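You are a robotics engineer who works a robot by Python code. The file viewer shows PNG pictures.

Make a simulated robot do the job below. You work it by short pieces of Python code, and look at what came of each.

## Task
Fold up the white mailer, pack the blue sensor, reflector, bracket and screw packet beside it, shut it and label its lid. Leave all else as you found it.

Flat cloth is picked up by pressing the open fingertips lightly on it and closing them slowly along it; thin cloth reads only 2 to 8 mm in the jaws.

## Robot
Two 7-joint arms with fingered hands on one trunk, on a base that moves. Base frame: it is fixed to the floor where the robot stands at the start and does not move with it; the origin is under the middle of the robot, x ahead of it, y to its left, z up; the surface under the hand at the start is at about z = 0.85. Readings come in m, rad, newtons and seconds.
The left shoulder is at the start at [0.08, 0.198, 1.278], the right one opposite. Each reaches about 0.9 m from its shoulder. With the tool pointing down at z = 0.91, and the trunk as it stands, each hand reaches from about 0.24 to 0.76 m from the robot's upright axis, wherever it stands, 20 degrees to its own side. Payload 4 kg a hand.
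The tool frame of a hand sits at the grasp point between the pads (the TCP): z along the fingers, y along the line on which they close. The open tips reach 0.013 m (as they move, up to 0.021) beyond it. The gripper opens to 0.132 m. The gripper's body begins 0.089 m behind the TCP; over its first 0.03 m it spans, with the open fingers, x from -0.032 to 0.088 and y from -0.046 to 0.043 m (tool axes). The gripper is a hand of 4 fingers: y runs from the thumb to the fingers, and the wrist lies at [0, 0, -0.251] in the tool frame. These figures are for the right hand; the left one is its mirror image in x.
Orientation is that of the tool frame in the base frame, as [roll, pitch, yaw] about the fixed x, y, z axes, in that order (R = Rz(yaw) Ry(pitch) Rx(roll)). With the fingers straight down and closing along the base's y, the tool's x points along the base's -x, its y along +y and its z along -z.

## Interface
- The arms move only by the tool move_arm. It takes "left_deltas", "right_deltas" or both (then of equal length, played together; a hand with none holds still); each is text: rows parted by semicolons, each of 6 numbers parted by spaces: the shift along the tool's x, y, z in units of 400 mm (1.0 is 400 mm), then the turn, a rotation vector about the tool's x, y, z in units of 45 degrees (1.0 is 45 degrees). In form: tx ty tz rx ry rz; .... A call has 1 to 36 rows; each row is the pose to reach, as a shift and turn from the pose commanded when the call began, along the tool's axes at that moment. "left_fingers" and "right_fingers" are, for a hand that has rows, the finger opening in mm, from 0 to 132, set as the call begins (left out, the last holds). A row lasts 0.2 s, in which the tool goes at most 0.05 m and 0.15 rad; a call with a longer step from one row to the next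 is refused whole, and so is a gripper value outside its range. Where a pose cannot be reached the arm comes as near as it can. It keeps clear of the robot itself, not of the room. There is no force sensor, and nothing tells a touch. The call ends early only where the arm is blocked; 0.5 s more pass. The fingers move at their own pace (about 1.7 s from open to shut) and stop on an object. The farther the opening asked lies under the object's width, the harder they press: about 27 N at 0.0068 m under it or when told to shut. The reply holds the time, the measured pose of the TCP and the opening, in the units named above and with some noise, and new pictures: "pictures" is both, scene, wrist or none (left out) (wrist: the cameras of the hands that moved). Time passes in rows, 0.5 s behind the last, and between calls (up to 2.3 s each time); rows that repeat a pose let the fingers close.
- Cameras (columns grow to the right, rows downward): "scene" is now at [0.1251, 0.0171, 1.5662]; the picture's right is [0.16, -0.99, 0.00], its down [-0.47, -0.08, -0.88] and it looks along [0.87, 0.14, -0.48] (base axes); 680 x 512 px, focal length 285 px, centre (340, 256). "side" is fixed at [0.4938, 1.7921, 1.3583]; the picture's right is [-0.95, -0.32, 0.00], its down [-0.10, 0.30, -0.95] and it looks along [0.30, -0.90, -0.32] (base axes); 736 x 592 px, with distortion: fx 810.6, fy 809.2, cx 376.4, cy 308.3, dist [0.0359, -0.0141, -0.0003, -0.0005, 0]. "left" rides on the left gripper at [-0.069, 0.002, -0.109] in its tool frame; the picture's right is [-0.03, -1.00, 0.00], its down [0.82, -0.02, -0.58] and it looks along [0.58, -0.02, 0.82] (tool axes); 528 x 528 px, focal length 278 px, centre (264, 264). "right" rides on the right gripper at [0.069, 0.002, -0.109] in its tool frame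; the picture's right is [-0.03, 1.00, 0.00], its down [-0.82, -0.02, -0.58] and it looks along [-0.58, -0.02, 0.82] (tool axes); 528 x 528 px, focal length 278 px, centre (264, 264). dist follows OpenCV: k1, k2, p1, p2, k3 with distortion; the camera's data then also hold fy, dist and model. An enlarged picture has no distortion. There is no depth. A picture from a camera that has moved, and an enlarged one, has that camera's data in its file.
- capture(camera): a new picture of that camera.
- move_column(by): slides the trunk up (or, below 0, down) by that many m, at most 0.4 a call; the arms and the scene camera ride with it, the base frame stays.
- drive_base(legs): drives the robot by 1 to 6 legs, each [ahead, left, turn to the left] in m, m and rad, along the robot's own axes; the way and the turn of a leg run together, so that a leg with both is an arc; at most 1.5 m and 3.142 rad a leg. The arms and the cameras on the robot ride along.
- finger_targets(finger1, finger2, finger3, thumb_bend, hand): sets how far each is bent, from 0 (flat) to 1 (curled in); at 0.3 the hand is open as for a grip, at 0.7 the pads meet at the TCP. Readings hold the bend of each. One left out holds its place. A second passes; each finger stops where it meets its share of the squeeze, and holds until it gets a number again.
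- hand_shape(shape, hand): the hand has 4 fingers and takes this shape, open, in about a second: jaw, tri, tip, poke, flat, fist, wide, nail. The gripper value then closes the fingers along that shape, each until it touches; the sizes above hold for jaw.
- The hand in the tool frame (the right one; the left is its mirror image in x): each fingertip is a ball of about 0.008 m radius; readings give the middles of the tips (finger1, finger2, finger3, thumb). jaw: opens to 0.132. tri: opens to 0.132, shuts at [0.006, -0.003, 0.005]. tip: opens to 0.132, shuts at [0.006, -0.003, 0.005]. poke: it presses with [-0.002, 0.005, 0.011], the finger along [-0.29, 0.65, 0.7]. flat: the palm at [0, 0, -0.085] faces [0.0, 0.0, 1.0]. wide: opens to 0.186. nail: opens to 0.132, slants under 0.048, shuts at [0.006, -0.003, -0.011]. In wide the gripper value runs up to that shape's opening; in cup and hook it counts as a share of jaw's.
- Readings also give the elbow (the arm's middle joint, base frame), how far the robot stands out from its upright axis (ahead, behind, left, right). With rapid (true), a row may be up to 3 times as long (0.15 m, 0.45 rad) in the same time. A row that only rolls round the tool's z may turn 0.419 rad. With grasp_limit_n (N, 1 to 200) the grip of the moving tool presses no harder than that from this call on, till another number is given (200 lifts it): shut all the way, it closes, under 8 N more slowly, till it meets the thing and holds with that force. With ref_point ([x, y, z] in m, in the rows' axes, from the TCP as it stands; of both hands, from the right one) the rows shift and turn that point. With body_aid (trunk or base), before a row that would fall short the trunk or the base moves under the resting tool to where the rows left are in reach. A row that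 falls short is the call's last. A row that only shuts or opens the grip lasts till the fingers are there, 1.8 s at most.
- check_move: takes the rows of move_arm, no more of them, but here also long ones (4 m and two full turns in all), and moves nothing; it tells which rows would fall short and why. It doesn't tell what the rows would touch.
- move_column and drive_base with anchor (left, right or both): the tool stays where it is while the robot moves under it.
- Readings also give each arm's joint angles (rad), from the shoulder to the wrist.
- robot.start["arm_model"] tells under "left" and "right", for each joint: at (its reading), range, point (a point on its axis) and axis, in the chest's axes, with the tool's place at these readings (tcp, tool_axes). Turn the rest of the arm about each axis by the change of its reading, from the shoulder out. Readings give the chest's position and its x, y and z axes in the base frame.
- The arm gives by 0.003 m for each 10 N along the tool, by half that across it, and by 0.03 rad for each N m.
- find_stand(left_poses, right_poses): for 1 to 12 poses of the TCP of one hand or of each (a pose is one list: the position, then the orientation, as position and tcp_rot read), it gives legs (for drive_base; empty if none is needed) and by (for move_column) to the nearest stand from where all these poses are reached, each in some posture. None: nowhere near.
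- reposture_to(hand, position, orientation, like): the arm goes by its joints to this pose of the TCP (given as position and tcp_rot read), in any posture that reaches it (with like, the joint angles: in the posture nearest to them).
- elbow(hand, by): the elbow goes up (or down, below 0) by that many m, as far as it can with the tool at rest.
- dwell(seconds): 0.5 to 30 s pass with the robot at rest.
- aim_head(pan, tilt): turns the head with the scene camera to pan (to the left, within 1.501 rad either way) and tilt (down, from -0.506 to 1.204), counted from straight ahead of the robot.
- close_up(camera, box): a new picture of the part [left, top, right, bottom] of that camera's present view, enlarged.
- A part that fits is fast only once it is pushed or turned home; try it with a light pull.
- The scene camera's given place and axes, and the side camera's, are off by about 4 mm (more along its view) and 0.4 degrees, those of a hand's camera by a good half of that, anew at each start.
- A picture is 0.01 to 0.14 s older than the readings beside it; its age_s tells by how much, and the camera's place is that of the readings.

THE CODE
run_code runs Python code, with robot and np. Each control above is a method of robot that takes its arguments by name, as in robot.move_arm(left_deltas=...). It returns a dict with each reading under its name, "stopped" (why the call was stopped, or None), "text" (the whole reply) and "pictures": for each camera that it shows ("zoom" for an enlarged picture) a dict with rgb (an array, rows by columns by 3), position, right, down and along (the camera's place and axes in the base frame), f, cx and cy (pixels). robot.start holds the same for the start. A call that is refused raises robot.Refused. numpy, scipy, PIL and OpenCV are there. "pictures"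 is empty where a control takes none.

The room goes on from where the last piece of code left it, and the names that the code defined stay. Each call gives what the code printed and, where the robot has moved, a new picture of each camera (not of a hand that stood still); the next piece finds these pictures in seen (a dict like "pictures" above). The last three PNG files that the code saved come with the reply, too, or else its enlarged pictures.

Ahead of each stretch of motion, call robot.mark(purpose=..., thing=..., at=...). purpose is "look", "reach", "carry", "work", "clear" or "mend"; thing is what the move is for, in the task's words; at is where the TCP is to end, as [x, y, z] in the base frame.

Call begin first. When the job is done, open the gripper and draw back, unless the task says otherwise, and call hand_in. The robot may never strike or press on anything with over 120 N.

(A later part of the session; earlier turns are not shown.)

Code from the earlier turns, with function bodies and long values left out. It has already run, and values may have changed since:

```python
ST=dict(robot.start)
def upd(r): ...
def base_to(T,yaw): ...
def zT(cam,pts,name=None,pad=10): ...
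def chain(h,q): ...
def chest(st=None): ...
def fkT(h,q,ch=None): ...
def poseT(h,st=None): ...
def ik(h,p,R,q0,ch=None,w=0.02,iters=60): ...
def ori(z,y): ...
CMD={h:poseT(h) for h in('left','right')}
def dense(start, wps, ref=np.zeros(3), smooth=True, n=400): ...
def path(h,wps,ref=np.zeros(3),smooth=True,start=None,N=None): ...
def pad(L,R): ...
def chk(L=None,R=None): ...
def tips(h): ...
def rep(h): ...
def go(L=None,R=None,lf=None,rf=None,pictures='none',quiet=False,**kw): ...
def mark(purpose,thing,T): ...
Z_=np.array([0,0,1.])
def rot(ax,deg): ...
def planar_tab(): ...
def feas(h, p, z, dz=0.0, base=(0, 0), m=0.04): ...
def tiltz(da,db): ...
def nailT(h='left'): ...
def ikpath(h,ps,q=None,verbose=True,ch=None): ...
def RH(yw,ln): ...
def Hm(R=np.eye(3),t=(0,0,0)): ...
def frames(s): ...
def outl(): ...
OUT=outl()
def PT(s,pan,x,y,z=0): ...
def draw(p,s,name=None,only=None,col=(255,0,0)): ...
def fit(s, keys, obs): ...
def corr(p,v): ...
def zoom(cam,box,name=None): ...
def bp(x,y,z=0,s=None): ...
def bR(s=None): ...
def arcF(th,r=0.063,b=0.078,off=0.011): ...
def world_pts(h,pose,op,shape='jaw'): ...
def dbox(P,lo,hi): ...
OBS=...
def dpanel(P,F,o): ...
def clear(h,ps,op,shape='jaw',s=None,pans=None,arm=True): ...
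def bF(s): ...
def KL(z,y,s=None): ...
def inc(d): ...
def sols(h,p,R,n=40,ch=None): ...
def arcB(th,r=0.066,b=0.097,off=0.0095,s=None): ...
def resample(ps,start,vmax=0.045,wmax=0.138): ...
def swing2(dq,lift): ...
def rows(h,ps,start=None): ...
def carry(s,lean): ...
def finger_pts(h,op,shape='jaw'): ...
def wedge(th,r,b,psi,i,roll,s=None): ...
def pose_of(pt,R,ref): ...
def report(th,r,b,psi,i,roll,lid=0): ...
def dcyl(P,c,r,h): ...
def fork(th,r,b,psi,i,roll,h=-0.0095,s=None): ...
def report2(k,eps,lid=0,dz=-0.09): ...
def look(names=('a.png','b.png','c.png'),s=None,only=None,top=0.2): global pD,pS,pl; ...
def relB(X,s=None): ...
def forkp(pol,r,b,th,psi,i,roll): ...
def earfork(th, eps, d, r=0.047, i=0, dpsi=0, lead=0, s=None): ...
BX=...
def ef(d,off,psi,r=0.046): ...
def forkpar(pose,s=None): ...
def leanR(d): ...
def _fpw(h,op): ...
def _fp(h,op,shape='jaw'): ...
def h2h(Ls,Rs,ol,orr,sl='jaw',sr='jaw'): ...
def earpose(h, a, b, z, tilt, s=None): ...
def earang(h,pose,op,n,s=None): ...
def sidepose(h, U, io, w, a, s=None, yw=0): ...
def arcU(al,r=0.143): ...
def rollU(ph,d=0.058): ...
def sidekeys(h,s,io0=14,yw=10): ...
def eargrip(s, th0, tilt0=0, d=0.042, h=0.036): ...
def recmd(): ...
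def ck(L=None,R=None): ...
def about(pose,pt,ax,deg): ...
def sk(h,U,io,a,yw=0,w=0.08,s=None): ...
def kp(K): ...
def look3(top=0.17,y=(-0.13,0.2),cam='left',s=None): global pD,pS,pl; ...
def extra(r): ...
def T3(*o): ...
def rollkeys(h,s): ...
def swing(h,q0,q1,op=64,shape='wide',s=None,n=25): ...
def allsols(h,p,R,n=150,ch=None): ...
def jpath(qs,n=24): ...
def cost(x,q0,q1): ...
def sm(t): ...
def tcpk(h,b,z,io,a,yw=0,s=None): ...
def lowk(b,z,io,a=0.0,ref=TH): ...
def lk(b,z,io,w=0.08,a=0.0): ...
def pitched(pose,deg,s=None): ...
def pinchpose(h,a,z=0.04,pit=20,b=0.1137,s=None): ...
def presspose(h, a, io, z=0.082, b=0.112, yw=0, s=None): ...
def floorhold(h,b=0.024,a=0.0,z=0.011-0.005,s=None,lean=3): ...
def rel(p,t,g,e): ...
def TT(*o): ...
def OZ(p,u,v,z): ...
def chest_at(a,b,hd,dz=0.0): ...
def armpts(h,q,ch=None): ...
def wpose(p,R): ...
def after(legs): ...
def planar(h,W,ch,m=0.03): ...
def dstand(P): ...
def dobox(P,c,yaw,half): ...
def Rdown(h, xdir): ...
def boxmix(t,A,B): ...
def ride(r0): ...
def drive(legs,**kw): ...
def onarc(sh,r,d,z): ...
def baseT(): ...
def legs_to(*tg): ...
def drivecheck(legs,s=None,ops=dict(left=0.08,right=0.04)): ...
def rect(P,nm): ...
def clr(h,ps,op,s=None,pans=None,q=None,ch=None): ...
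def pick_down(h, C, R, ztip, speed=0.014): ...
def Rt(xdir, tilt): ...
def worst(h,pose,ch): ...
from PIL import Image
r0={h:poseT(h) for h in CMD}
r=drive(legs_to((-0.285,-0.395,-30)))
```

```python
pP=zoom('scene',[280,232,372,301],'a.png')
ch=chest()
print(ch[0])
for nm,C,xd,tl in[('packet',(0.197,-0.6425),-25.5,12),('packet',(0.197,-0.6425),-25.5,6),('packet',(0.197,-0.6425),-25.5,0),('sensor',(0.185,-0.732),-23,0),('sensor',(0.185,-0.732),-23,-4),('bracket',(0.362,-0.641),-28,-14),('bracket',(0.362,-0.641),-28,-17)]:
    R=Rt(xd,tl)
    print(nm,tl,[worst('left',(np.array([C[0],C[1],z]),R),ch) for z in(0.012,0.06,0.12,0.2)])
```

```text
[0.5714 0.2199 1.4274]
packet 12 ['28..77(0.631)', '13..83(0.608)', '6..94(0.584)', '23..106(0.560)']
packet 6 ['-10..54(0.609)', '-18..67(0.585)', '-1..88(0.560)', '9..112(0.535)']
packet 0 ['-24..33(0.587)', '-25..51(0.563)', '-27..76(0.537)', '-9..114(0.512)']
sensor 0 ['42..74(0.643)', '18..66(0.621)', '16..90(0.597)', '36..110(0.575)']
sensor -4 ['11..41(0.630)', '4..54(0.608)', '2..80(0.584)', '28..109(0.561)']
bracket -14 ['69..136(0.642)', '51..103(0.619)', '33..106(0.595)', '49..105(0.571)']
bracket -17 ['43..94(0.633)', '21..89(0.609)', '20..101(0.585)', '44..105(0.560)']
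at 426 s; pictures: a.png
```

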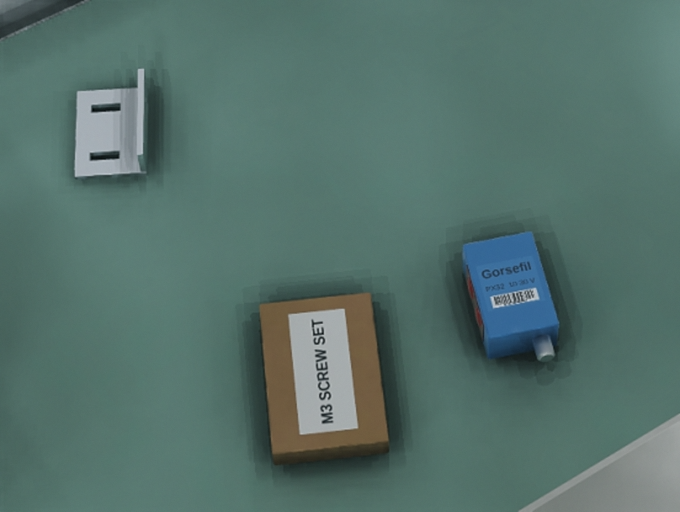

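```python
Pk=rect([OZ(pP,u,v,0.012) for u,v in[(259.5,304),(371.5,293),(388,441),(272,453)]],'packet')
Sn=rect([OZ(pP,u,v,0.022) for u,v in[(463,243),(532,232),(559,325),(486,341)]],'sensor')
Br=rect([OZ(pP,u,v,0.002) for u,v in[(77,91),(145,88),(146,172),(75,177)]],'bracket')
for z in (0.02,0.025,0.03,0.035):print(z,OZ(pP,141,69,z),OZ(pP,141,154,z))
```

```text
packet centre [ 0.198  -0.6431  0.012 ] sides [0.0501 0.0738 0.0497 0.0739] dirs [-116.2  153.9   63.9  -25.8]
sensor centre [ 0.1857 -0.7327  0.022 ] sides [0.0316 0.0492 0.033  0.0511] dirs [-112.   159.9   71.4  -21.7]
bracket centre [ 0.3682 -0.6269  0.002 ] sides [0.0327 0.049  0.0332 0.0499] dirs [-119.5  152.4   62.2  -28.2]
0.02 [ 0.3801 -0.6519  0.02  ] [ 0.3369 -0.6288  0.02  ]
0.025 [ 0.3765 -0.6507  0.025 ] [ 0.3336 -0.6277  0.025 ]
0.03 [ 0.3729 -0.6494  0.03  ] [ 0.3303 -0.6266  0.03  ]
0.035 [ 0.3693 -0.6482  0.035 ] [ 0.3269 -0.6255  0.035 ]
at 426 s; pictures: none, as the robot has not moved
```

```python
Rp=Rt(-25.8,13);Cp=np.array([0.198,-0.6431])
print(Rp,CMD['left'][1])
# the low finger pair is on the camera side or the far side?
for sx in(-0.018,0.018):print(sx,Rp@[sx,0,0.005])
hov=np.array([Cp[0],Cp[1],0.045])
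def swing(w):
    L=path('left',w);
    for i in range(0,len(L),2):print(i,L[i][0].round(3),worst('left',L[i],chest()))
    Q=clr('left',L,0.072);ck(L);return L
L=swing([((0.285,-0.44,0.225),Rt(-18,3),0.045),((0.235,-0.59,0.175),Rt(-24,10),0.045),(hov+[0.008,0,0.045],Rp,0.035),(hov,Rp,0.02)])
```

```text
[[ 0.8772 -0.4352 -0.2025]
 [-0.4241 -0.9003  0.0979]
 [-0.225   0.     -0.9744]] [[ 0.9704 -0.2021  0.1321]
 [-0.1998 -0.9793 -0.0309]
 [ 0.1356  0.0036 -0.9908]]
-0.018 [-0.0168  0.0081 -0.0008]
0.018 [ 0.0148 -0.0071 -0.0089]
0 [ 0.316 -0.315  0.225] 18..90(0.433)
2 [ 0.295 -0.402  0.225] 1..91(0.455)
4 [ 0.271 -0.488  0.219] 5..121(0.488)
6 [ 0.244 -0.568  0.189] 18..110(0.532)
8 [ 0.221 -0.622  0.142] 21..106(0.575)
10 [ 0.205 -0.643  0.084] 21..91(0.607)
12 [ 0.198 -0.643  0.045] 18..82(0.620)
left 13 rows, ik err 0.0002 q2 min -0.26 end [-0.31  0.59  0.45  0.33  0.71 -1.93 -0.58] {'table': '28@12'}
13 rows: every row is in reach
at 426 s; pictures: scene, side
```

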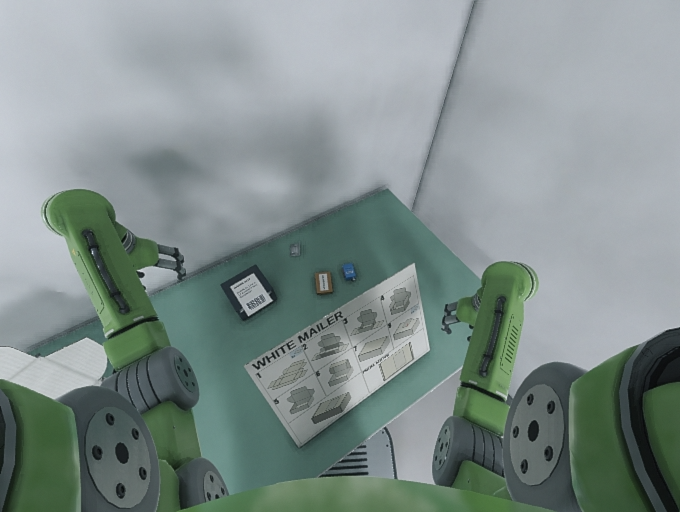

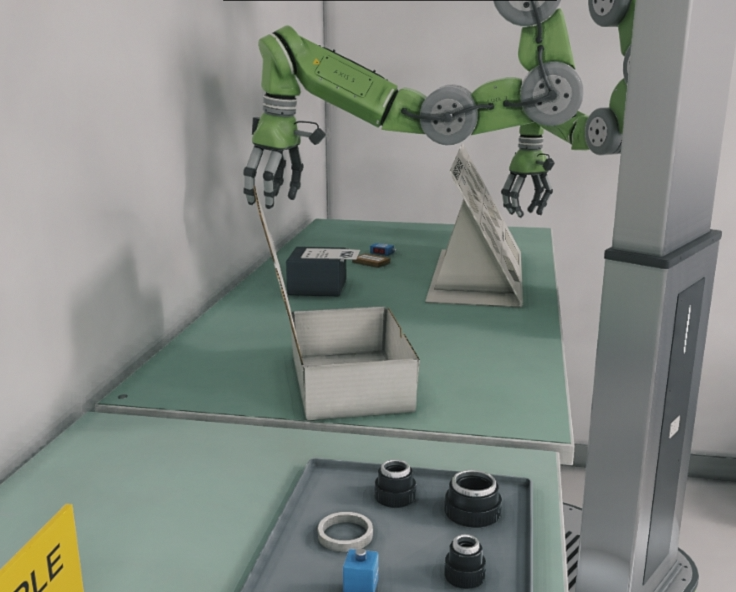

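```python
Rp=Rt(-25.8,13)
lowp=Rp@[0.018,0,0.005]
hov=np.r_[Cp+0.004*np.array([np.cos(np.radians(-25.8)),np.sin(np.radians(-25.8))])-lowp[:2],0.048]
L=path('left',[((0.285,-0.44,0.228),Rt(-18,4),0.045),((0.232,-0.59,0.18),Rt(-24,11),0.045),(hov+[0.012,-0.002,0.045],Rp,0.035),(hov,Rp,0.02)])
for i in range(0,len(L),2):print(i,L[i][0].round(3),worst('left',L[i],chest()))
Q=clr('left',L,0.072)
mark('reach','screw packet',hov-[0,0,0.03])
r=go(L,lf=72,pictures='both')
def armclr(h):
    A,ra=armpts(h,ST[h+'_joint angles']);print('arm-stand mm',((OBS['stand'](A)-ra).min()*1000).round(),'trunk',ST['trunk travel left (down, up)'])
armclr('left')
```

```text
0 [ 0.317 -0.312  0.226] 20..92(0.434)
2 [ 0.298 -0.394  0.228] 6..94(0.455)
4 [ 0.275 -0.474  0.225] 12..115(0.485)
6 [ 0.249 -0.55   0.202] 11..111(0.523)
8 [ 0.223 -0.608  0.162] 22..106(0.562)
10 [ 0.204 -0.638  0.108] 25..95(0.592)
12 [ 0.191 -0.639  0.066] 12..82(0.604)
left 14 rows, ik err 0.0001 q2 min -0.25 end [-0.31  0.49  0.57  0.36  0.74 -1.98 -0.54] {'table': '31@13'}
TEXT ["left joints allow a turn about the tool's z of: [2.618, -3.491]"]
left at [ 0.1823 -0.6393  0.0519] err mm [-4.4836 -1.5677  3.9   ] rot err [-0.0007 -0.0029  0.0021] open 0.0717 
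 q [-0.325, 0.452, 0.639, 0.328, 0.738, -1.988, -0.525] elbow [ 0.0338 -0.439   0.3796] 
 tips tool [[-0.0184, 0.0437, 0.0045], [0.018, 0.0435, 0.0058], [0.0178, -0.0433, 0.0047], [-0.0185, -0.0439, 0.0052]] 
 tips T [[146.3, -670.4, 51.6], [178.1, -685.5, 42.2], [215.8, -607.3, 43.4], [184.1, -591.4, 51.0]]
arm-stand mm 46.0 trunk [-0.837, 0.003]
at 430 s; pictures: scene, left, side
```

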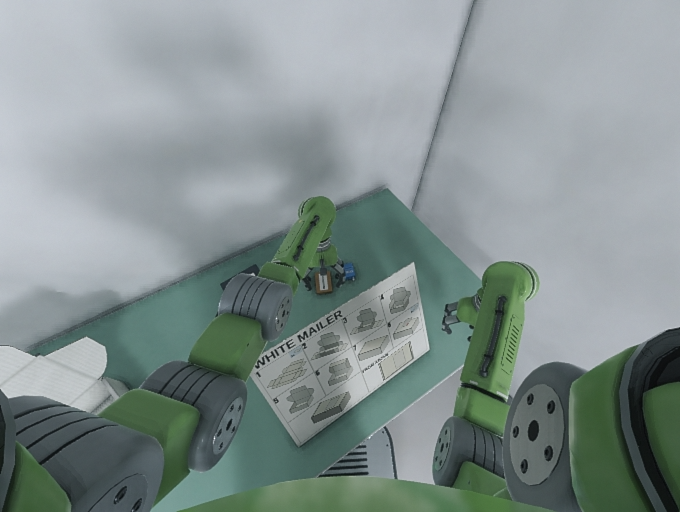

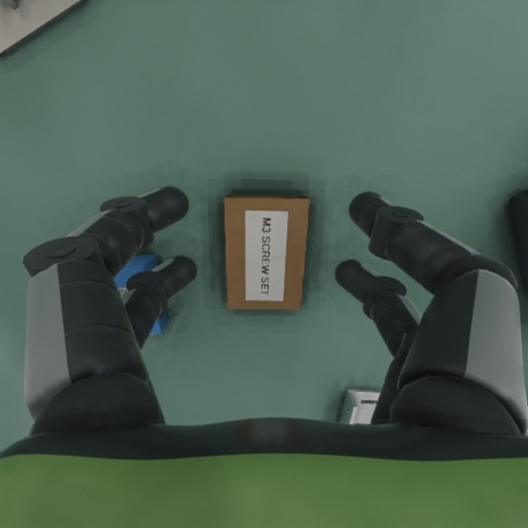

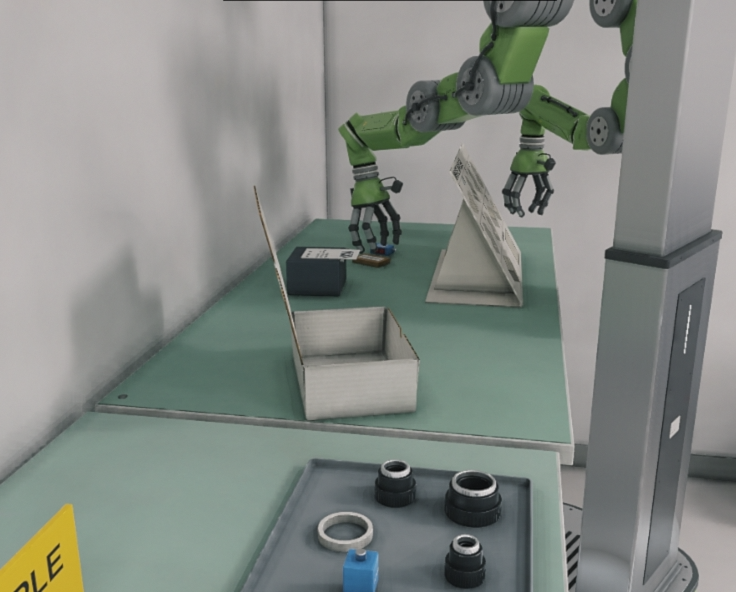

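```python
pl=r['pictures']['left']
Pk2=rect([OZ(pl,u,v,0.012) for u,v in[(224,197.5),(310,198),(300.5,309.5),(228,308.5)]],'packet')
print(worst('left',(np.r_[hov[:2],0.017],Rp),chest()),worst('left',(np.r_[hov[:2],0.014],Rt(-25.8,9)),chest()))
for tl in(13,10,8,6):
    R_=Rt(-25.8,tl);p_=np.r_[Cp,0.0085]-R_@[0.018 if tl>8 else 0.004,0,0.005]
    q_=ikpath('left',path('left',[(p_,R_,0.005)]),verbose=False)[-1,:7];A,ra=armpts('left',q_);print(tl,((OBS['stand'](A)-ra).min()*1000).round(),q_.round(2))
```

```text
packet centre [ 0.2024 -0.646   0.012 ] sides [0.0494 0.0745 0.0491 0.0738] dirs [  65.3  -25.6 -115.5  154.7]
18..67(0.625) -10..55(0.611)
13 43.0 [-0.31  0.56  0.44  0.32  0.67 -1.85 -0.61]
10 28.0 [-0.32  0.45  0.54  0.38  0.65 -1.85 -0.6 ]
8 30.0 [-0.32  0.49  0.48  0.38  0.61 -1.79 -0.63]
6 21.0 [-0.33  0.42  0.54  0.42  0.6  -1.79 -0.63]
at 430 s; pictures: none, as the robot has not moved
```

```python
Cp=np.array([0.2015,-0.6455]);Rp=Rt(-25.5,12)
p,Ra=poseT('left');err=p-CMD['left'][0]
tgt=np.r_[Cp+0.003*np.array([0.90,-0.43]),0.0088]-Rp@[0.018,0,0.0052]-err
L=path('left',[(tgt+Z_*0.012,Rp,0.02),(tgt,Rp,0.007)])
mark('reach','screw packet',tgt)
r=go(L);armclr('left')
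```

```text
TEXT ["left joints allow a turn about the tool's z of: [2.443, -3.665]"]
left at [ 0.191  -0.6407  0.0191] err mm [-2.7462 -2.5942  5.3712] rot err [-0.0018 -0.0052  0.0039] open 0.0715 
 q [-0.318, 0.56, 0.445, 0.323, 0.656, -1.834, -0.609] elbow [ 0.0431 -0.4479  0.3721] 
 tips tool [[-0.0184, 0.0437, 0.0045], [0.018, 0.0435, 0.0058], [0.0178, -0.0433, 0.0047], [-0.0185, -0.0439, 0.0052]] 
 tips T [[155.2, -672.1, 18.4], [187.3, -687.1, 9.7], [224.4, -608.6, 10.9], [192.4, -592.8, 17.8]]
arm-stand mm 44.0 trunk [-0.837, 0.003]
at 431 s; pictures: scene, left, side
```

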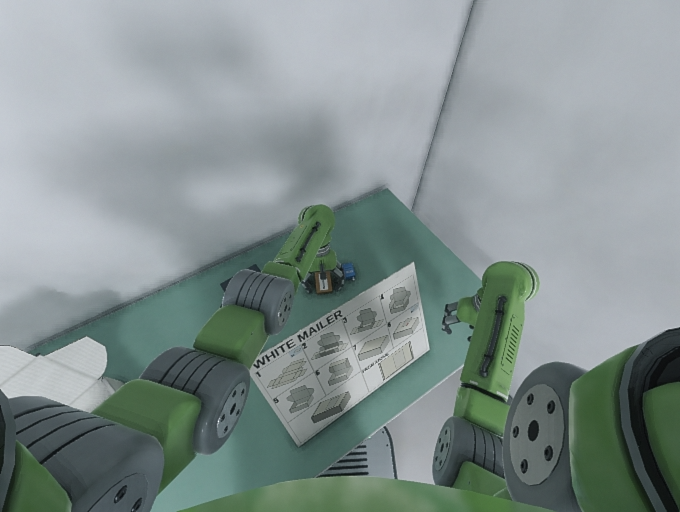

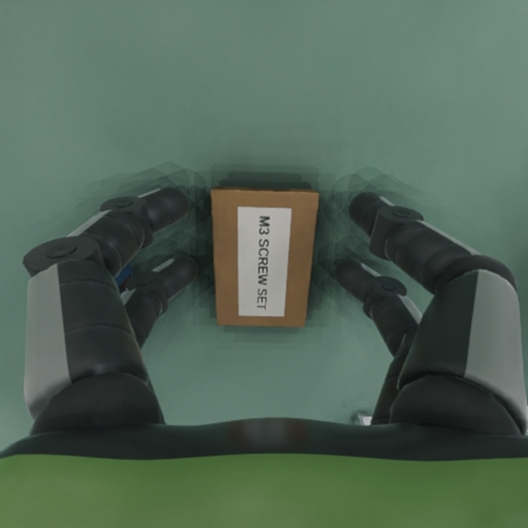

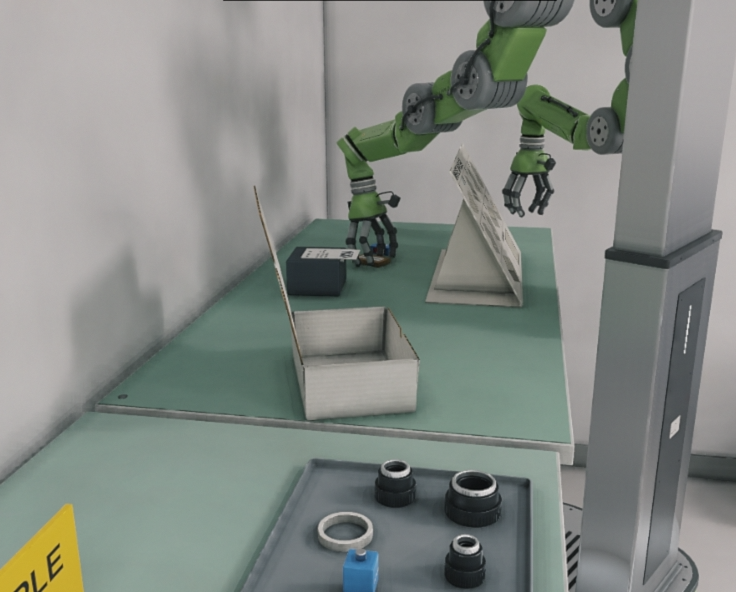

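```python
c,R_=CMD['left'];L=[(c-Z_*0.0022,R_)]*3
r=go(L,lf=0,grasp_limit_n=15);print(ST.get('left_finger bends',None))
```

```text
TEXT ["left joints allow a turn about the tool's z of: [2.443, -3.665]"]
left at [ 0.193  -0.6415  0.0168] err mm [-0.7561 -3.4304  5.2712] rot err [-0.0018 -0.0074  0.0017] open 0.0496 
 q [-0.318, 0.571, 0.433, 0.321, 0.649, -1.826, -0.614] elbow [ 0.0456 -0.4501  0.3765] 
 tips tool [[-0.0183, 0.0307, 0.0049], [0.0181, 0.0374, 0.0048], [0.0179, -0.0369, 0.0047], [-0.0174, -0.0306, 0.0048]] 
 tips T [[162.8, -661.2, 15.6], [192.1, -682.5, 8.4], [223.8, -615.3, 8.7], [189.9, -606.2, 15.6]]
None
at 432 s; pictures: scene, left, side
```

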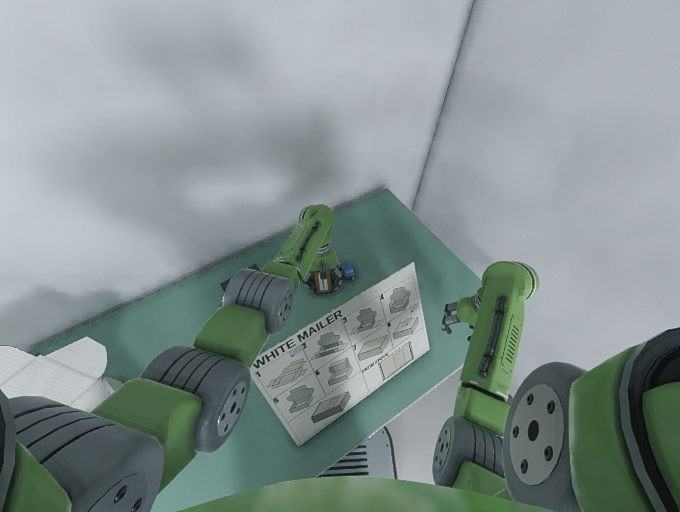

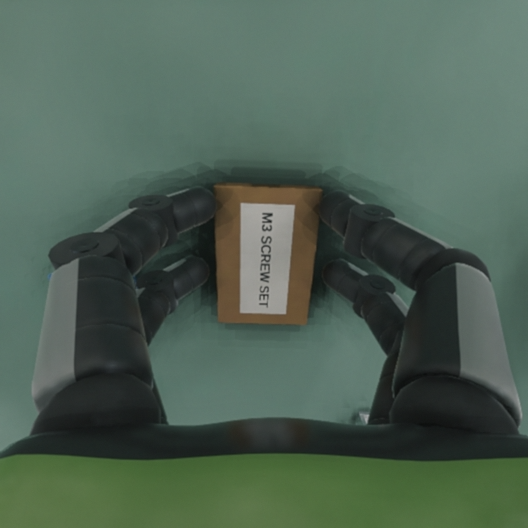

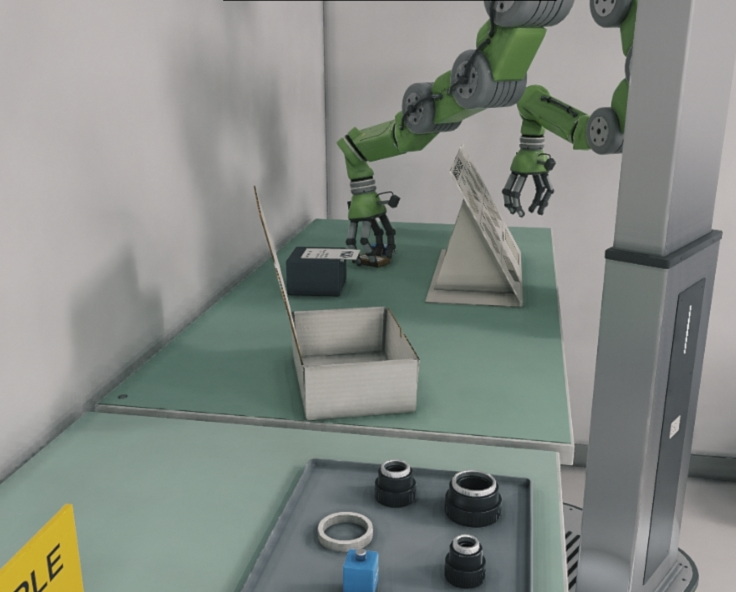

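```python
c,R_=CMD['left'];L=[(c+Z_*0.002,R_)]*3
r=go(L)
```

```text
TEXT ["left joints allow a turn about the tool's z of: [2.443, -3.665]"]
left at [ 0.1923 -0.6421  0.019 ] err mm [-1.4623 -4.023   5.4712] rot err [-0.0024 -0.0038  0.0031] open 0.0403 
 q [-0.316, 0.569, 0.44, 0.319, 0.656, -1.833, -0.611] elbow [ 0.0456 -0.4501  0.3765] 
 tips tool [[-0.0181, 0.0252, 0.0038], [0.0174, 0.0304, 0.0051], [0.0176, -0.0304, 0.0049], [-0.0182, -0.0232, 0.0039]] 
 tips T [[164.8, -657.0, 19.0], [193.8, -676.5, 10.5], [220.0, -621.6, 10.6], [185.4, -613.2, 18.9]]
at 433 s; pictures: scene, left, side
```

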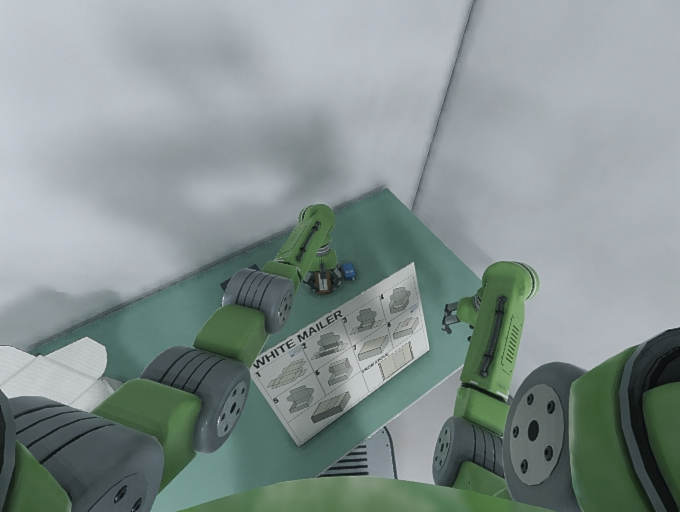

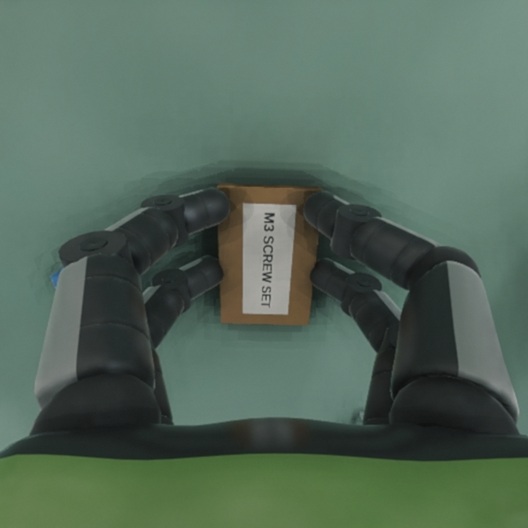

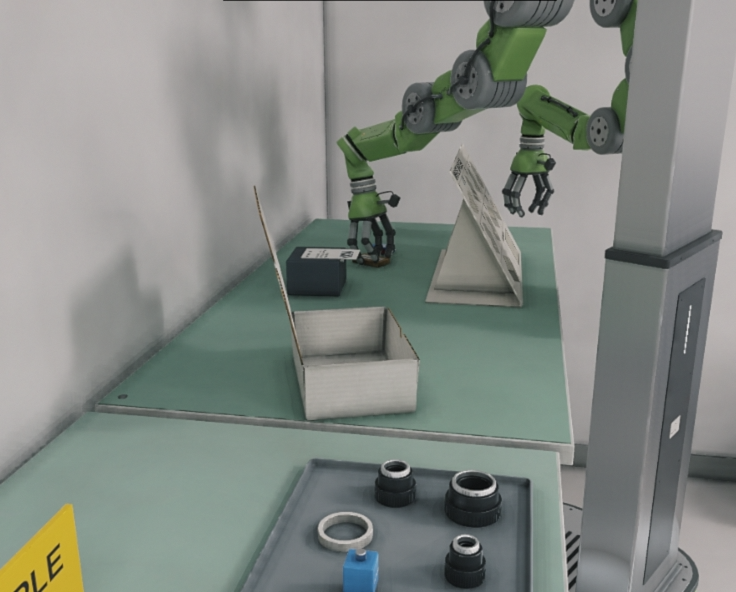

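```python
c,R_=CMD['left']
mark('carry','screw packet',bp(0.012,-0.04,0.02))
L=path('left',[(c+Z_*0.012,R_,0.006),(c+[0.003,-0.001,0.035],R_,0.012)])
r=go(L,pictures='both');armclr('left')
p=zT('side',[[0.2,-0.645,0],[0.15,-0.6,0.09],[0.26,-0.69,0.09]],'a.png',pad=20)
```

```text
TEXT ["left joints allow a turn about the tool's z of: [2.443, -3.491]"]
left at [ 0.1946 -0.6409  0.053 ] err mm [-2.1292 -1.7875  4.4712] rot err [-0.0001 -0.0038  0.0027] open 0.0393 
 q [-0.314, 0.483, 0.613, 0.321, 0.717, -1.962, -0.543] elbow [ 0.0428 -0.4413  0.3842] 
 tips tool [[-0.0181, 0.0252, 0.0038], [0.0174, 0.0304, 0.0051], [0.0176, -0.0304, 0.0049], [-0.0182, -0.0232, 0.0039]] 
 tips T [[167.1, -655.8, 52.9], [196.1, -675.2, 44.4], [222.3, -620.4, 44.7], [187.7, -612.0, 52.9]]
arm-stand mm 50.0 trunk [-0.837, 0.003]
at 434 s; pictures: scene, left, side, a.png
```

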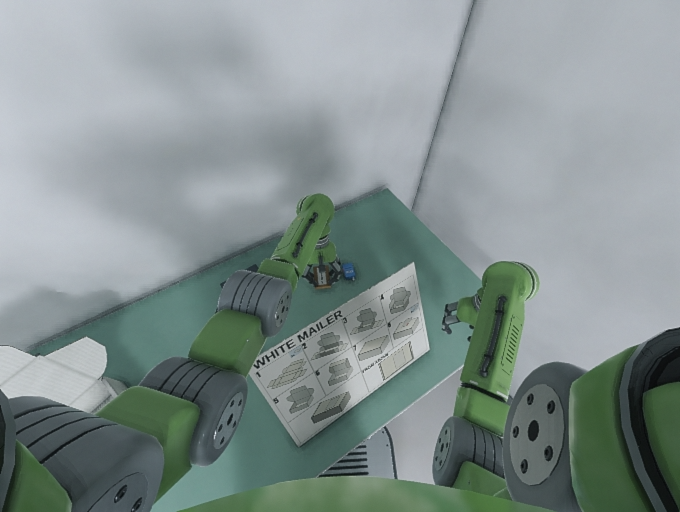

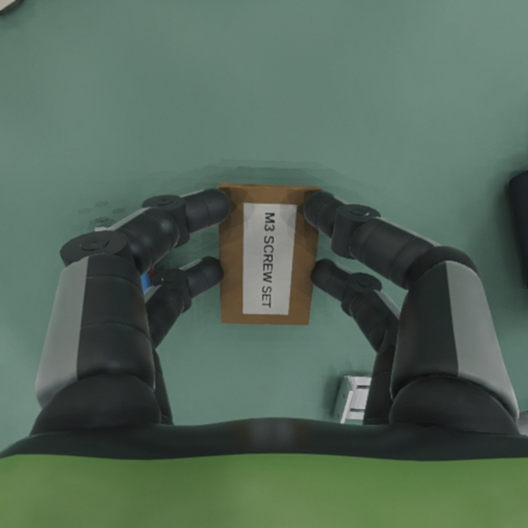

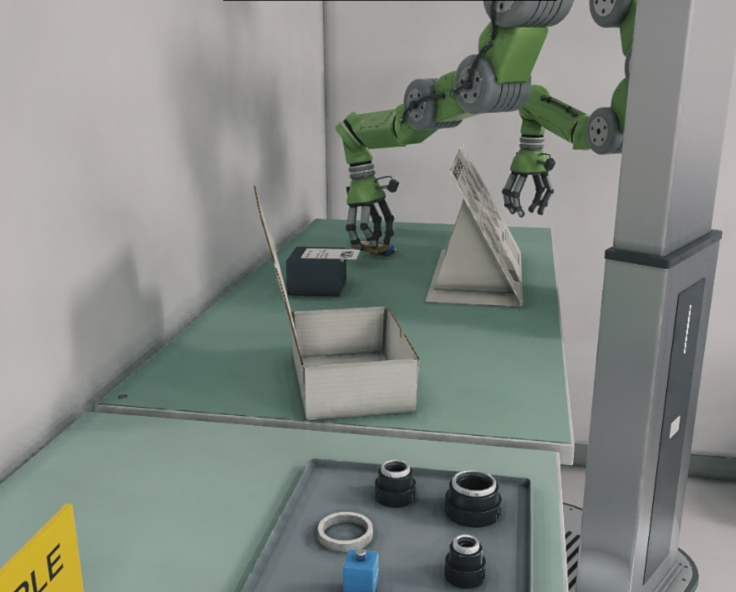

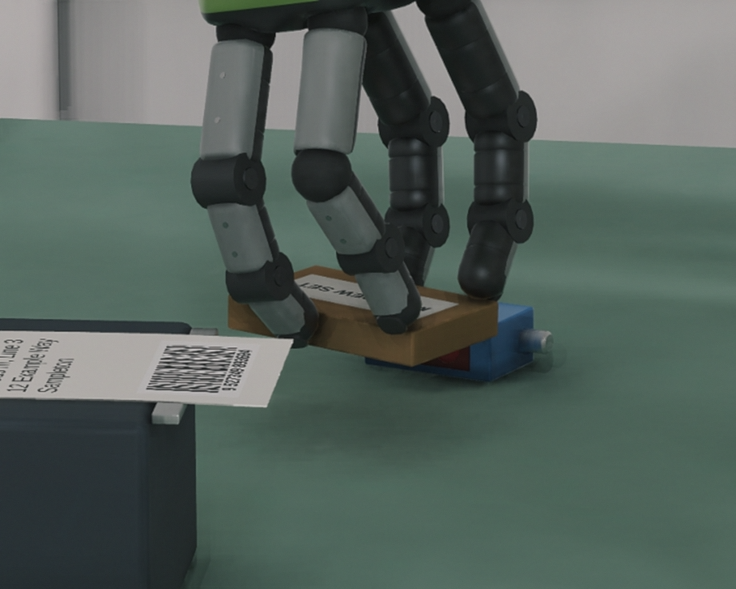

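```python
pk_tool=Rt(-25.5,12).T@(np.array([0.2028,-0.6465,0.0065])-np.array([0.1923,-0.6421,0.019]));print(pk_tool)
Rpb=Rt(20,11)
tg=bp(0.008,-0.046,0.003+0.0065)-Rpb@pk_tool;print(tg)
c=CMD['left'][0]
W=[((0.212,-0.632,0.125),Rt(-25,11),0.035),((0.245,-0.54,0.205),Rt(-21,8),0.045),((0.255,-0.38,0.222),Rt(-12,5),0.045),((0.20,-0.17,0.175),Rt(5,7),0.045),(bp(-0.005,-0.06,0.135),Rpb,0.04),(tg+Z_*0.07,Rpb,0.025)]
L=path('left',W)
for i in range(0,len(L),2):print(i,L[i][0].round(3),worst('left',L[i],chest()))
Q=clr('left',L,0.046);ck(L)
L2=path('left',[(tg,Rpb,0.02)],start=L[-1]);Q2=clr('left',L2,0.058,q=Q[-1,:7])
```

```text
[ 0.0137 -0.0005  0.0099]
[ 0.1332 -0.0068  0.0218]
0 [ 0.203 -0.638  0.083] 12..83(0.598)
2 [ 0.221 -0.618  0.153] 9..104(0.565)
4 [ 0.244 -0.549  0.202] 6..112(0.517)
6 [ 0.252 -0.462  0.217] -12..94(0.468)
8 [ 0.255 -0.373  0.222] -8..80(0.431)
10 [ 0.24  -0.287  0.208] 12..78(0.410)
12 [ 0.212 -0.205  0.185] 37..91(0.399)
14 [ 0.184 -0.129  0.167] 60..102(0.406)
16 [ 0.152 -0.058  0.154] 82..117(0.425)
18 [ 0.134 -0.012  0.116] 97..137(0.460)
left 20 rows, ik err 0.0001 q2 min -0.56 end [ 1.25 -0.25  1.04  0.95  0.9  -2.49 -1.  ] {'lid': '35@19', 'tuck': '35@19', 'eFR': '32@19', 'eBR': '30@19', 'oR': '27@19', 'gR': '22@19', 'iR': '22@19'}
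20 rows: every row is in reach
left 4 rows, ik err 0.0 q2 min -0.23 end [ 1.25 -0.15  0.78  0.96  0.72 -2.22 -1.17] {'table': '5@3', 'base': '2@3', 'back': '35@3', 'lid': '20@3', 'tuck': '16@3', 'eFR': '-1@3', 'eBR': '-3@3', 'oR': '1@3', 'gR': '-3@2', 'iR': '-5@3'}
at 434 s; pictures: scene, side
```

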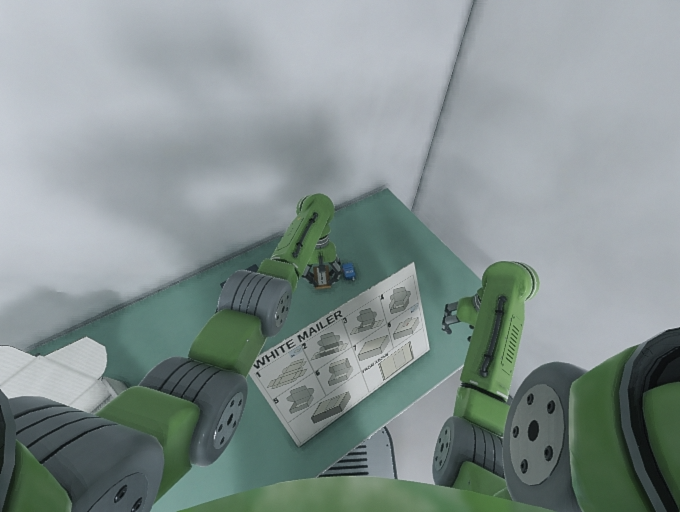

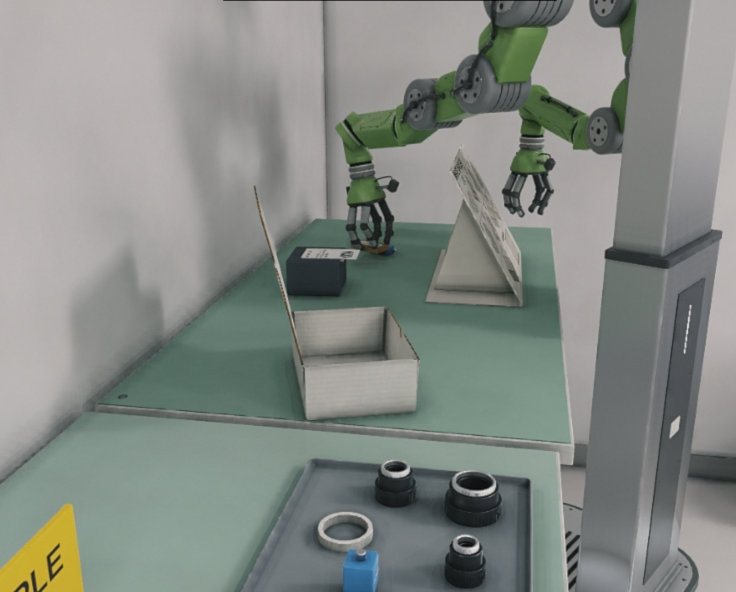

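```python
tg=bp(0.008,-0.035,0.003+0.0065)-Rpb@pk_tool
W=[((0.215,-0.632,0.125),Rt(-25,11),0.035),((0.255,-0.545,0.205),Rt(-21,9),0.045),((0.275,-0.40,0.226),Rt(-13,6),0.045),((0.21,-0.17,0.178),Rt(5,8),0.045),(bp(-0.005,-0.048,0.135),Rpb,0.04),(tg+Z_*0.07,Rpb,0.025)]
L=path('left',W)
print([worst('left',L[i],chest()) for i in range(2,12,2)])
Q=clr('left',L,0.046)
L2=path('left',[(tg,Rpb,0.02)],start=L[-1]);Q2=clr('left',L2,0.056,q=Q[-1,:7])
mark('carry','screw packet',tg)
r=go(L,pictures='both');armclr('left')
```

```text
['13..105(0.572)', '16..109(0.532)', '8..121(0.491)', '4..91(0.457)', '13..86(0.432)']
left 21 rows, ik err 0.0001 q2 min -0.51 end [ 1.28 -0.24  1.07  0.91  0.87 -2.45 -1.05] {'lid': '35@20', 'tuck': '35@20', 'eBR': '38@20', 'oR': '36@20', 'gR': '31@20', 'iR': '31@20'}
left 4 rows, ik err 0.0 q2 min -0.22 end [ 1.28 -0.14  0.81  0.91  0.7  -2.19 -1.21] {'table': '5@3', 'base': '2@3', 'back': '35@3', 'lid': '20@3', 'tuck': '16@3', 'eFR': '9@3', 'eBR': '8@3', 'oR': '12@3', 'gR': '8@2', 'iR': '6@3'}
TEXT ["left joints allow a turn about the tool's z of: [2.793, -3.316]", "stopped in row 10 (right hand): the arm was blocked (arm near the robot's body); the commanded pose is now the measured one"]
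STOPPED stopped in row 10 (right hand): the arm was blocked (arm near the robot's body); the commanded pose is now the measured one
left at [ 0.2718 -0.4184  0.2303] err mm [ 142.3412 -421.9008  138.5004] rot err [ 0.002  -0.0852 -0.5884] open 0.0391 
 q [0.157, -0.145, 1.611, 0.398, 1.072, -2.585, -0.389] elbow [ 0.0141 -0.3138  0.4279] 
 tips tool [[-0.0181, 0.0252, 0.0038], [0.0174, 0.0294, 0.0043], [0.0176, -0.0304, 0.0049], [-0.0182, -0.0232, 0.0039]] 
 tips T [[247.9, -438.5, 228.5], [281.2, -451.0, 224.2], [295.5, -392.9, 223.5], [259.3, -391.5, 228.3]]
arm-stand mm 94.0 trunk [-0.834, 0.006]
at 436 s; pictures: scene, left, side
```

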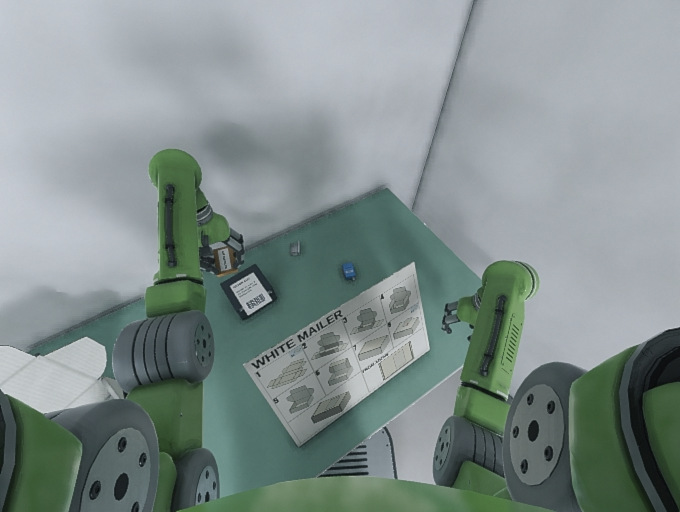

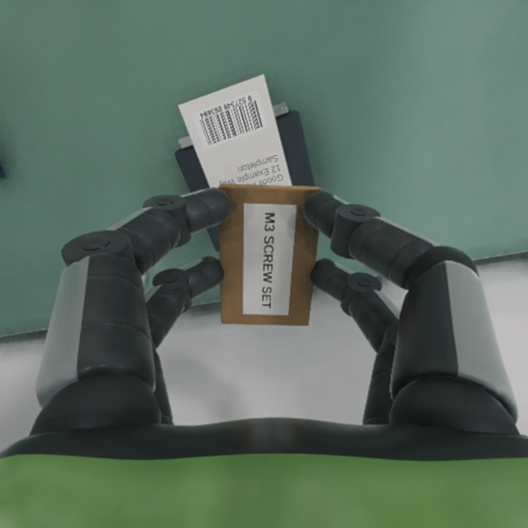

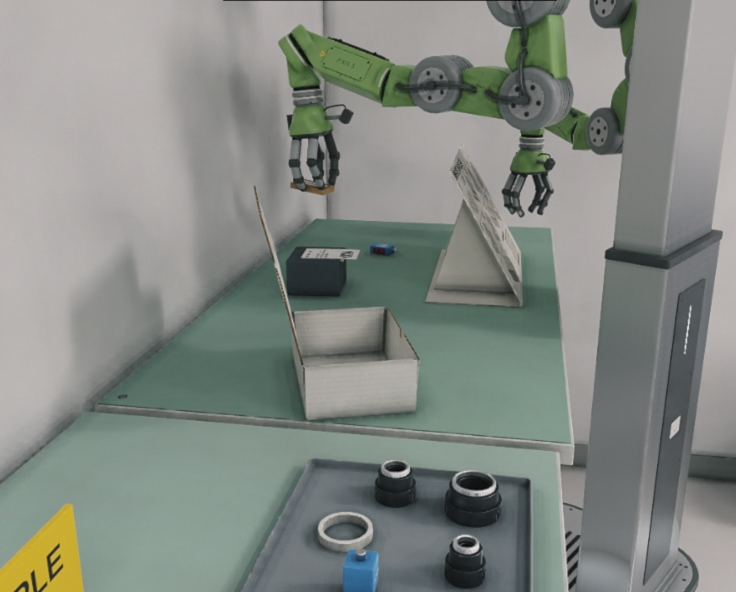

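```python
recmd();rep('right')
p0,R0=CMD['right']
for d in[(0,0,0.05),(0.03,-0.04,0),(0.03,-0.04,0.04),(0.05,-0.06,0.03),(0.07,-0.07,0.0),(0.10,-0.07,0.03)]:
    Rr=path('right',[(p0+d,R0,0.02)]);print(d,end=' ');clr('right',Rr,0.04)
```

```text
right at [-0.1554 -0.86    0.096 ] err mm [-1.5 -1.5  2. ] rot err [0. 0. 0.] open 0.04 
 q [0.485, -0.75, 1.236, 1.299, 0.801, -2.22, -0.834] elbow [-0.3186 -0.5979  0.3195] 
 tips tool [[0.018, 0.0277, 0.0049], [-0.0182, 0.0279, 0.0059], [-0.0178, -0.0279, 0.0047], [0.0183, -0.0286, 0.005]] 
 tips T [[-143.3, -829.2, 91.3], [-122.1, -858.5, 90.4], [-167.7, -890.7, 91.1], [-189.3, -861.7, 90.7]]
(0, 0, 0.05) right 3 rows, ik err 0.0 q2 min -0.82 end [ 0.47 -0.82  1.4   1.3   0.91 -2.38 -0.71] {}
(0.03, -0.04, 0) right 3 rows, ik err 0.0 q2 min -0.68 end [ 0.46 -0.54  1.19  1.12  0.79 -2.21 -0.82] {'stand': '38@0'}
(0.03, -0.04, 0.04) right 4 rows, ik err 0.0 q2 min -0.71 end [ 0.46 -0.58  1.33  1.11  0.88 -2.35 -0.73] {}
(0.05, -0.06, 0.03) right 5 rows, ik err 0.0 q2 min -0.69 end [ 0.45 -0.44  1.25  1.02  0.85 -2.3  -0.75] {'stand': '39@0'}
(0.07, -0.07, 0.0) right 5 rows, ik err 0.0 q2 min -0.67 end [ 0.42 -0.33  1.13  0.96  0.77 -2.18 -0.79] {'stand': '36@0'}
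(0.1, -0.07, 0.03) right 7 rows, ik err 0.0 q2 min -0.69 end [ 0.36 -0.27  1.19  0.88  0.82 -2.26 -0.69] {'stand': '34@0'}
at 436 s; pictures: none, as the robot has not moved
```

```python
p0,R0=CMD['right'];Rr=path('right',[(p0+[0.045,-0.07,0.025],R0,0.025)])
W=[((0.21,-0.17,0.178),Rt(5,8),0.045),(bp(-0.005,-0.048,0.135),Rpb,0.04),(tg+Z_*0.07,Rpb,0.025)]
L=path('left',W);Q=clr('left',L,0.046)
mark('carry','screw packet',tg)
r=go(L,Rr,pictures='both');armclr('left')
```

```text
left 13 rows, ik err 0.0001 q2 min -0.51 end [ 1.28 -0.24  1.05  0.93  0.88 -2.47 -1.04] {'lid': '35@12', 'tuck': '35@12', 'eBR': '38@12', 'oR': '36@12', 'gR': '31@12', 'iR': '31@12'}
TEXT ["left joints allow a turn about the tool's z of: [2.269, -4.189]", "right joints allow a turn about the tool's z of: [3.84, -2.618]"]
left at [0.1269 0.0016 0.0927] err mm [-2.606  -1.8872  0.9004] rot err [-0.0026 -0.0031  0.0046] open 0.0398 
 q [1.281, -0.333, 1.229, 0.81, 0.834, -2.4, -1.086] elbow [-0.051  -0.1934  0.3349] 
 tips tool [[-0.0181, 0.0252, 0.0038], [0.0183, 0.03, 0.0053], [0.0176, -0.0304, 0.0049], [-0.0182, -0.0232, 0.0039]] 
 tips T [[118.2, -28.4, 92.5], [153.2, -20.7, 84.1], [131.7, 35.8, 84.5], [101.4, 16.9, 92.2]]
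right at [-0.1091 -0.9304  0.1217] err mm [-0.1779 -1.9111  2.7   ] rot err [-0.0008 -0.0006  0.    ] open 0.04 
 q [0.485, -0.426, 1.279, 0.958, 0.834, -2.271, -0.801] elbow [-0.2791 -0.6754  0.3379] 
 tips tool [[0.018, 0.0277, 0.0049], [-0.0182, 0.0279, 0.0059], [-0.0178, -0.0279, 0.0047], [0.0183, -0.0286, 0.005]] 
 tips T [[-97.0, -899.6, 117.0], [-75.8, -928.9, 116.2], [-121.4, -961.1, 116.8], [-143.0, -932.1, 116.3]]
arm-stand mm 111.0 trunk [-0.834, 0.006]
at 440 s; pictures: scene, right, left, side
```

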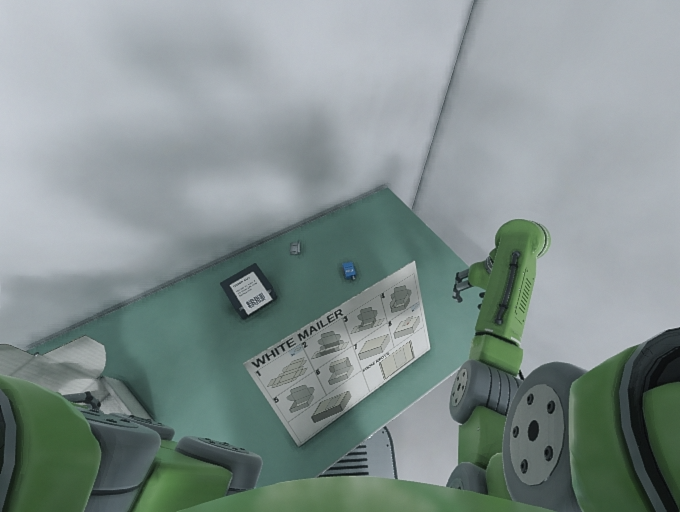

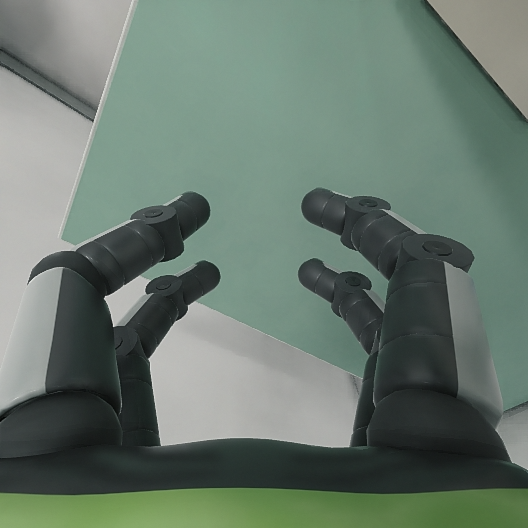

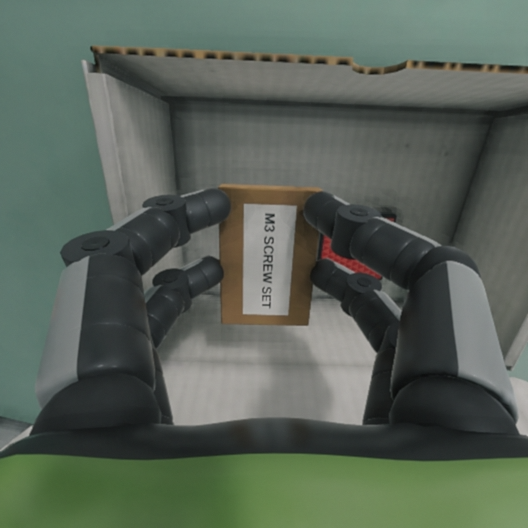

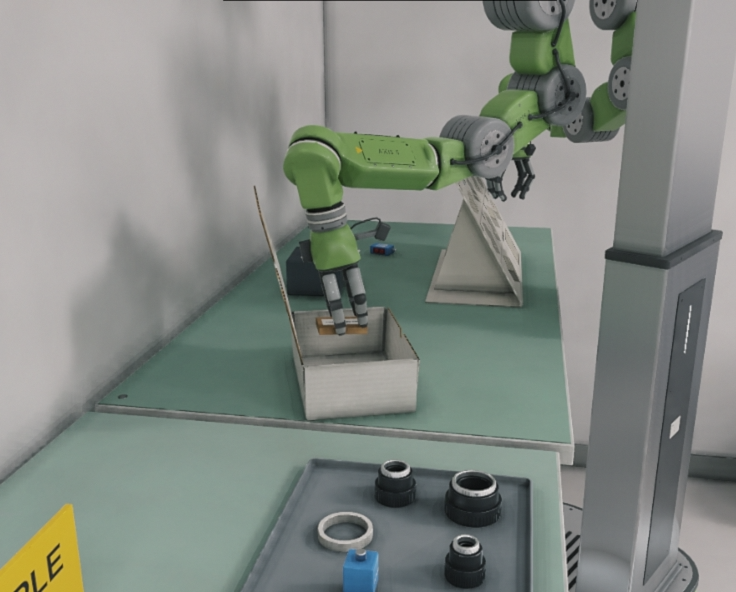

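```python
pl=r['pictures']['left']
for nm,u,v,z in[('front right top',93,48,0.080),('front top mid',340,61,0.080),('floor FR',170,98,0.003),('floor FL',492,114,0.003),('refl right edge',319,245,0.011),('refl near',390,208,0.011),('refl far',385,280,0.011),('inner wall top',105,73,0.082),('inner wall top2',128,190,0.082),('back floor',320,297,0.003)]:
    print(nm,relB(OZ(pl,u,v,z)).round(4))
print(relB(tips('left')).round(4))
```

```text
front right top [-0.0844 -0.1066  0.08  ]
front top mid [-0.083  -0.0095  0.08  ]
floor FR [-0.0763 -0.1009  0.003 ]
floor FL [-0.0733  0.1138  0.003 ]
refl right edge [0.0204 0.0063 0.011 ]
refl near [-0.01    0.0553  0.011 ]
refl far [0.0495 0.0641 0.011 ]
inner wall top [-0.076  -0.1026  0.082 ]
inner wall top2 [-0.0305 -0.1014  0.082 ]
back floor [0.072  0.0144 0.003 ]
[[-0.0251 -0.0617  0.0925]
 [ 0.0104 -0.0664  0.0841]
 [ 0.0095 -0.006   0.0845]
 [-0.0254 -0.0133  0.0922]]
at 440 s; pictures: none, as the robot has not moved
```

```python
pz=zoom('left',[60,20,280,240],'a.png');pz2=zoom('left',[300,30,528,258],'b.png')
print({k:np.round(v,4).tolist() for k,v in OUT.items()})
```

```text
{'base': [[-0.0766, -0.117], [0.0766, -0.117], [0.0766, 0.117], [-0.0766, 0.117]], 'front': [[0.0, -0.115], [0.0777, -0.115], [0.0777, 0.115], [0.0, 0.115]], 'back': [[0.0, -0.115], [0.0777, -0.115], [0.0777, 0.115], [0.0, 0.115]], 'lid': [[0.0, -0.1065], [0.1487, -0.1065], [0.1487, 0.1065], [0.0, 0.1065]], 'tuck': [[0.0, -0.1023], [0.055, -0.1023], [0.067, -0.096], [0.0714, -0.085], [0.0714, 0.085], [0.067, 0.096], [0.055, 0.1023], [0.0, 0.1023]], 'eFL': [[0.0, 0.003], [0.069, 0.003], [0.0723, 0.006], [0.0723, 0.058], [0.048, 0.071], [0.0, 0.0745]], 'eBL': [[0.0, -0.003], [0.069, -0.003], [0.0723, -0.006], [0.0723, -0.058], [0.048, -0.071], [0.0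, -0.0745]], 'fL': [[0.0, -0.002], [0.02, -0.009], [0.04, -0.024], [0.07, -0.062], [0.07, -0.118], [0.0, -0.143]], 'oL': [[0.0, -0.078], [0.079, -0.078], [0.079, 0.078], [0.0, 0.078]], 'gL': [[0.0, -0.074], [0.0065, -0.074], [0.0065, 0.074], [0.0, 0.074]], 'iL': [[0.0, -0.074], [0.078, -0.0705], [0.078, 0.0705], [0.0, 0.074]], 'eFR': [[0.0, -0.003], [0.069, -0.003], [0.0723, -0.006], [0.0723, -0.058], [0.048, -0.071], [0.0, -0.0745]], 'eBR': [[0.0, 0.003], [0.069, 0.003], [0.0723, 0.006], [0.0723, 0.058], [0.048, 0.071], [0.0, 0.0745]], 'fR': [[0.0, 0.002], [0.02, 0.009], [0.04, 0.024], [0.07, 0.062], [0.07, 0.118], [0.0, 0.143]], 'oR': [[0.0, -0.078], [0.079, -0.078], [0.079, 0.078], [0.0, 0.078]], 'gR': [[0.0, -0.074], [0.0065, -0.074], [0.0065, 0.074], [0.0, 0.074]], 'iR': [[0.0, -0.074], [0.078, -0.0705], [0.078, 0.0705], [0.0, 0.074]]}
at 440 s; pictures: a.png, b.png
```

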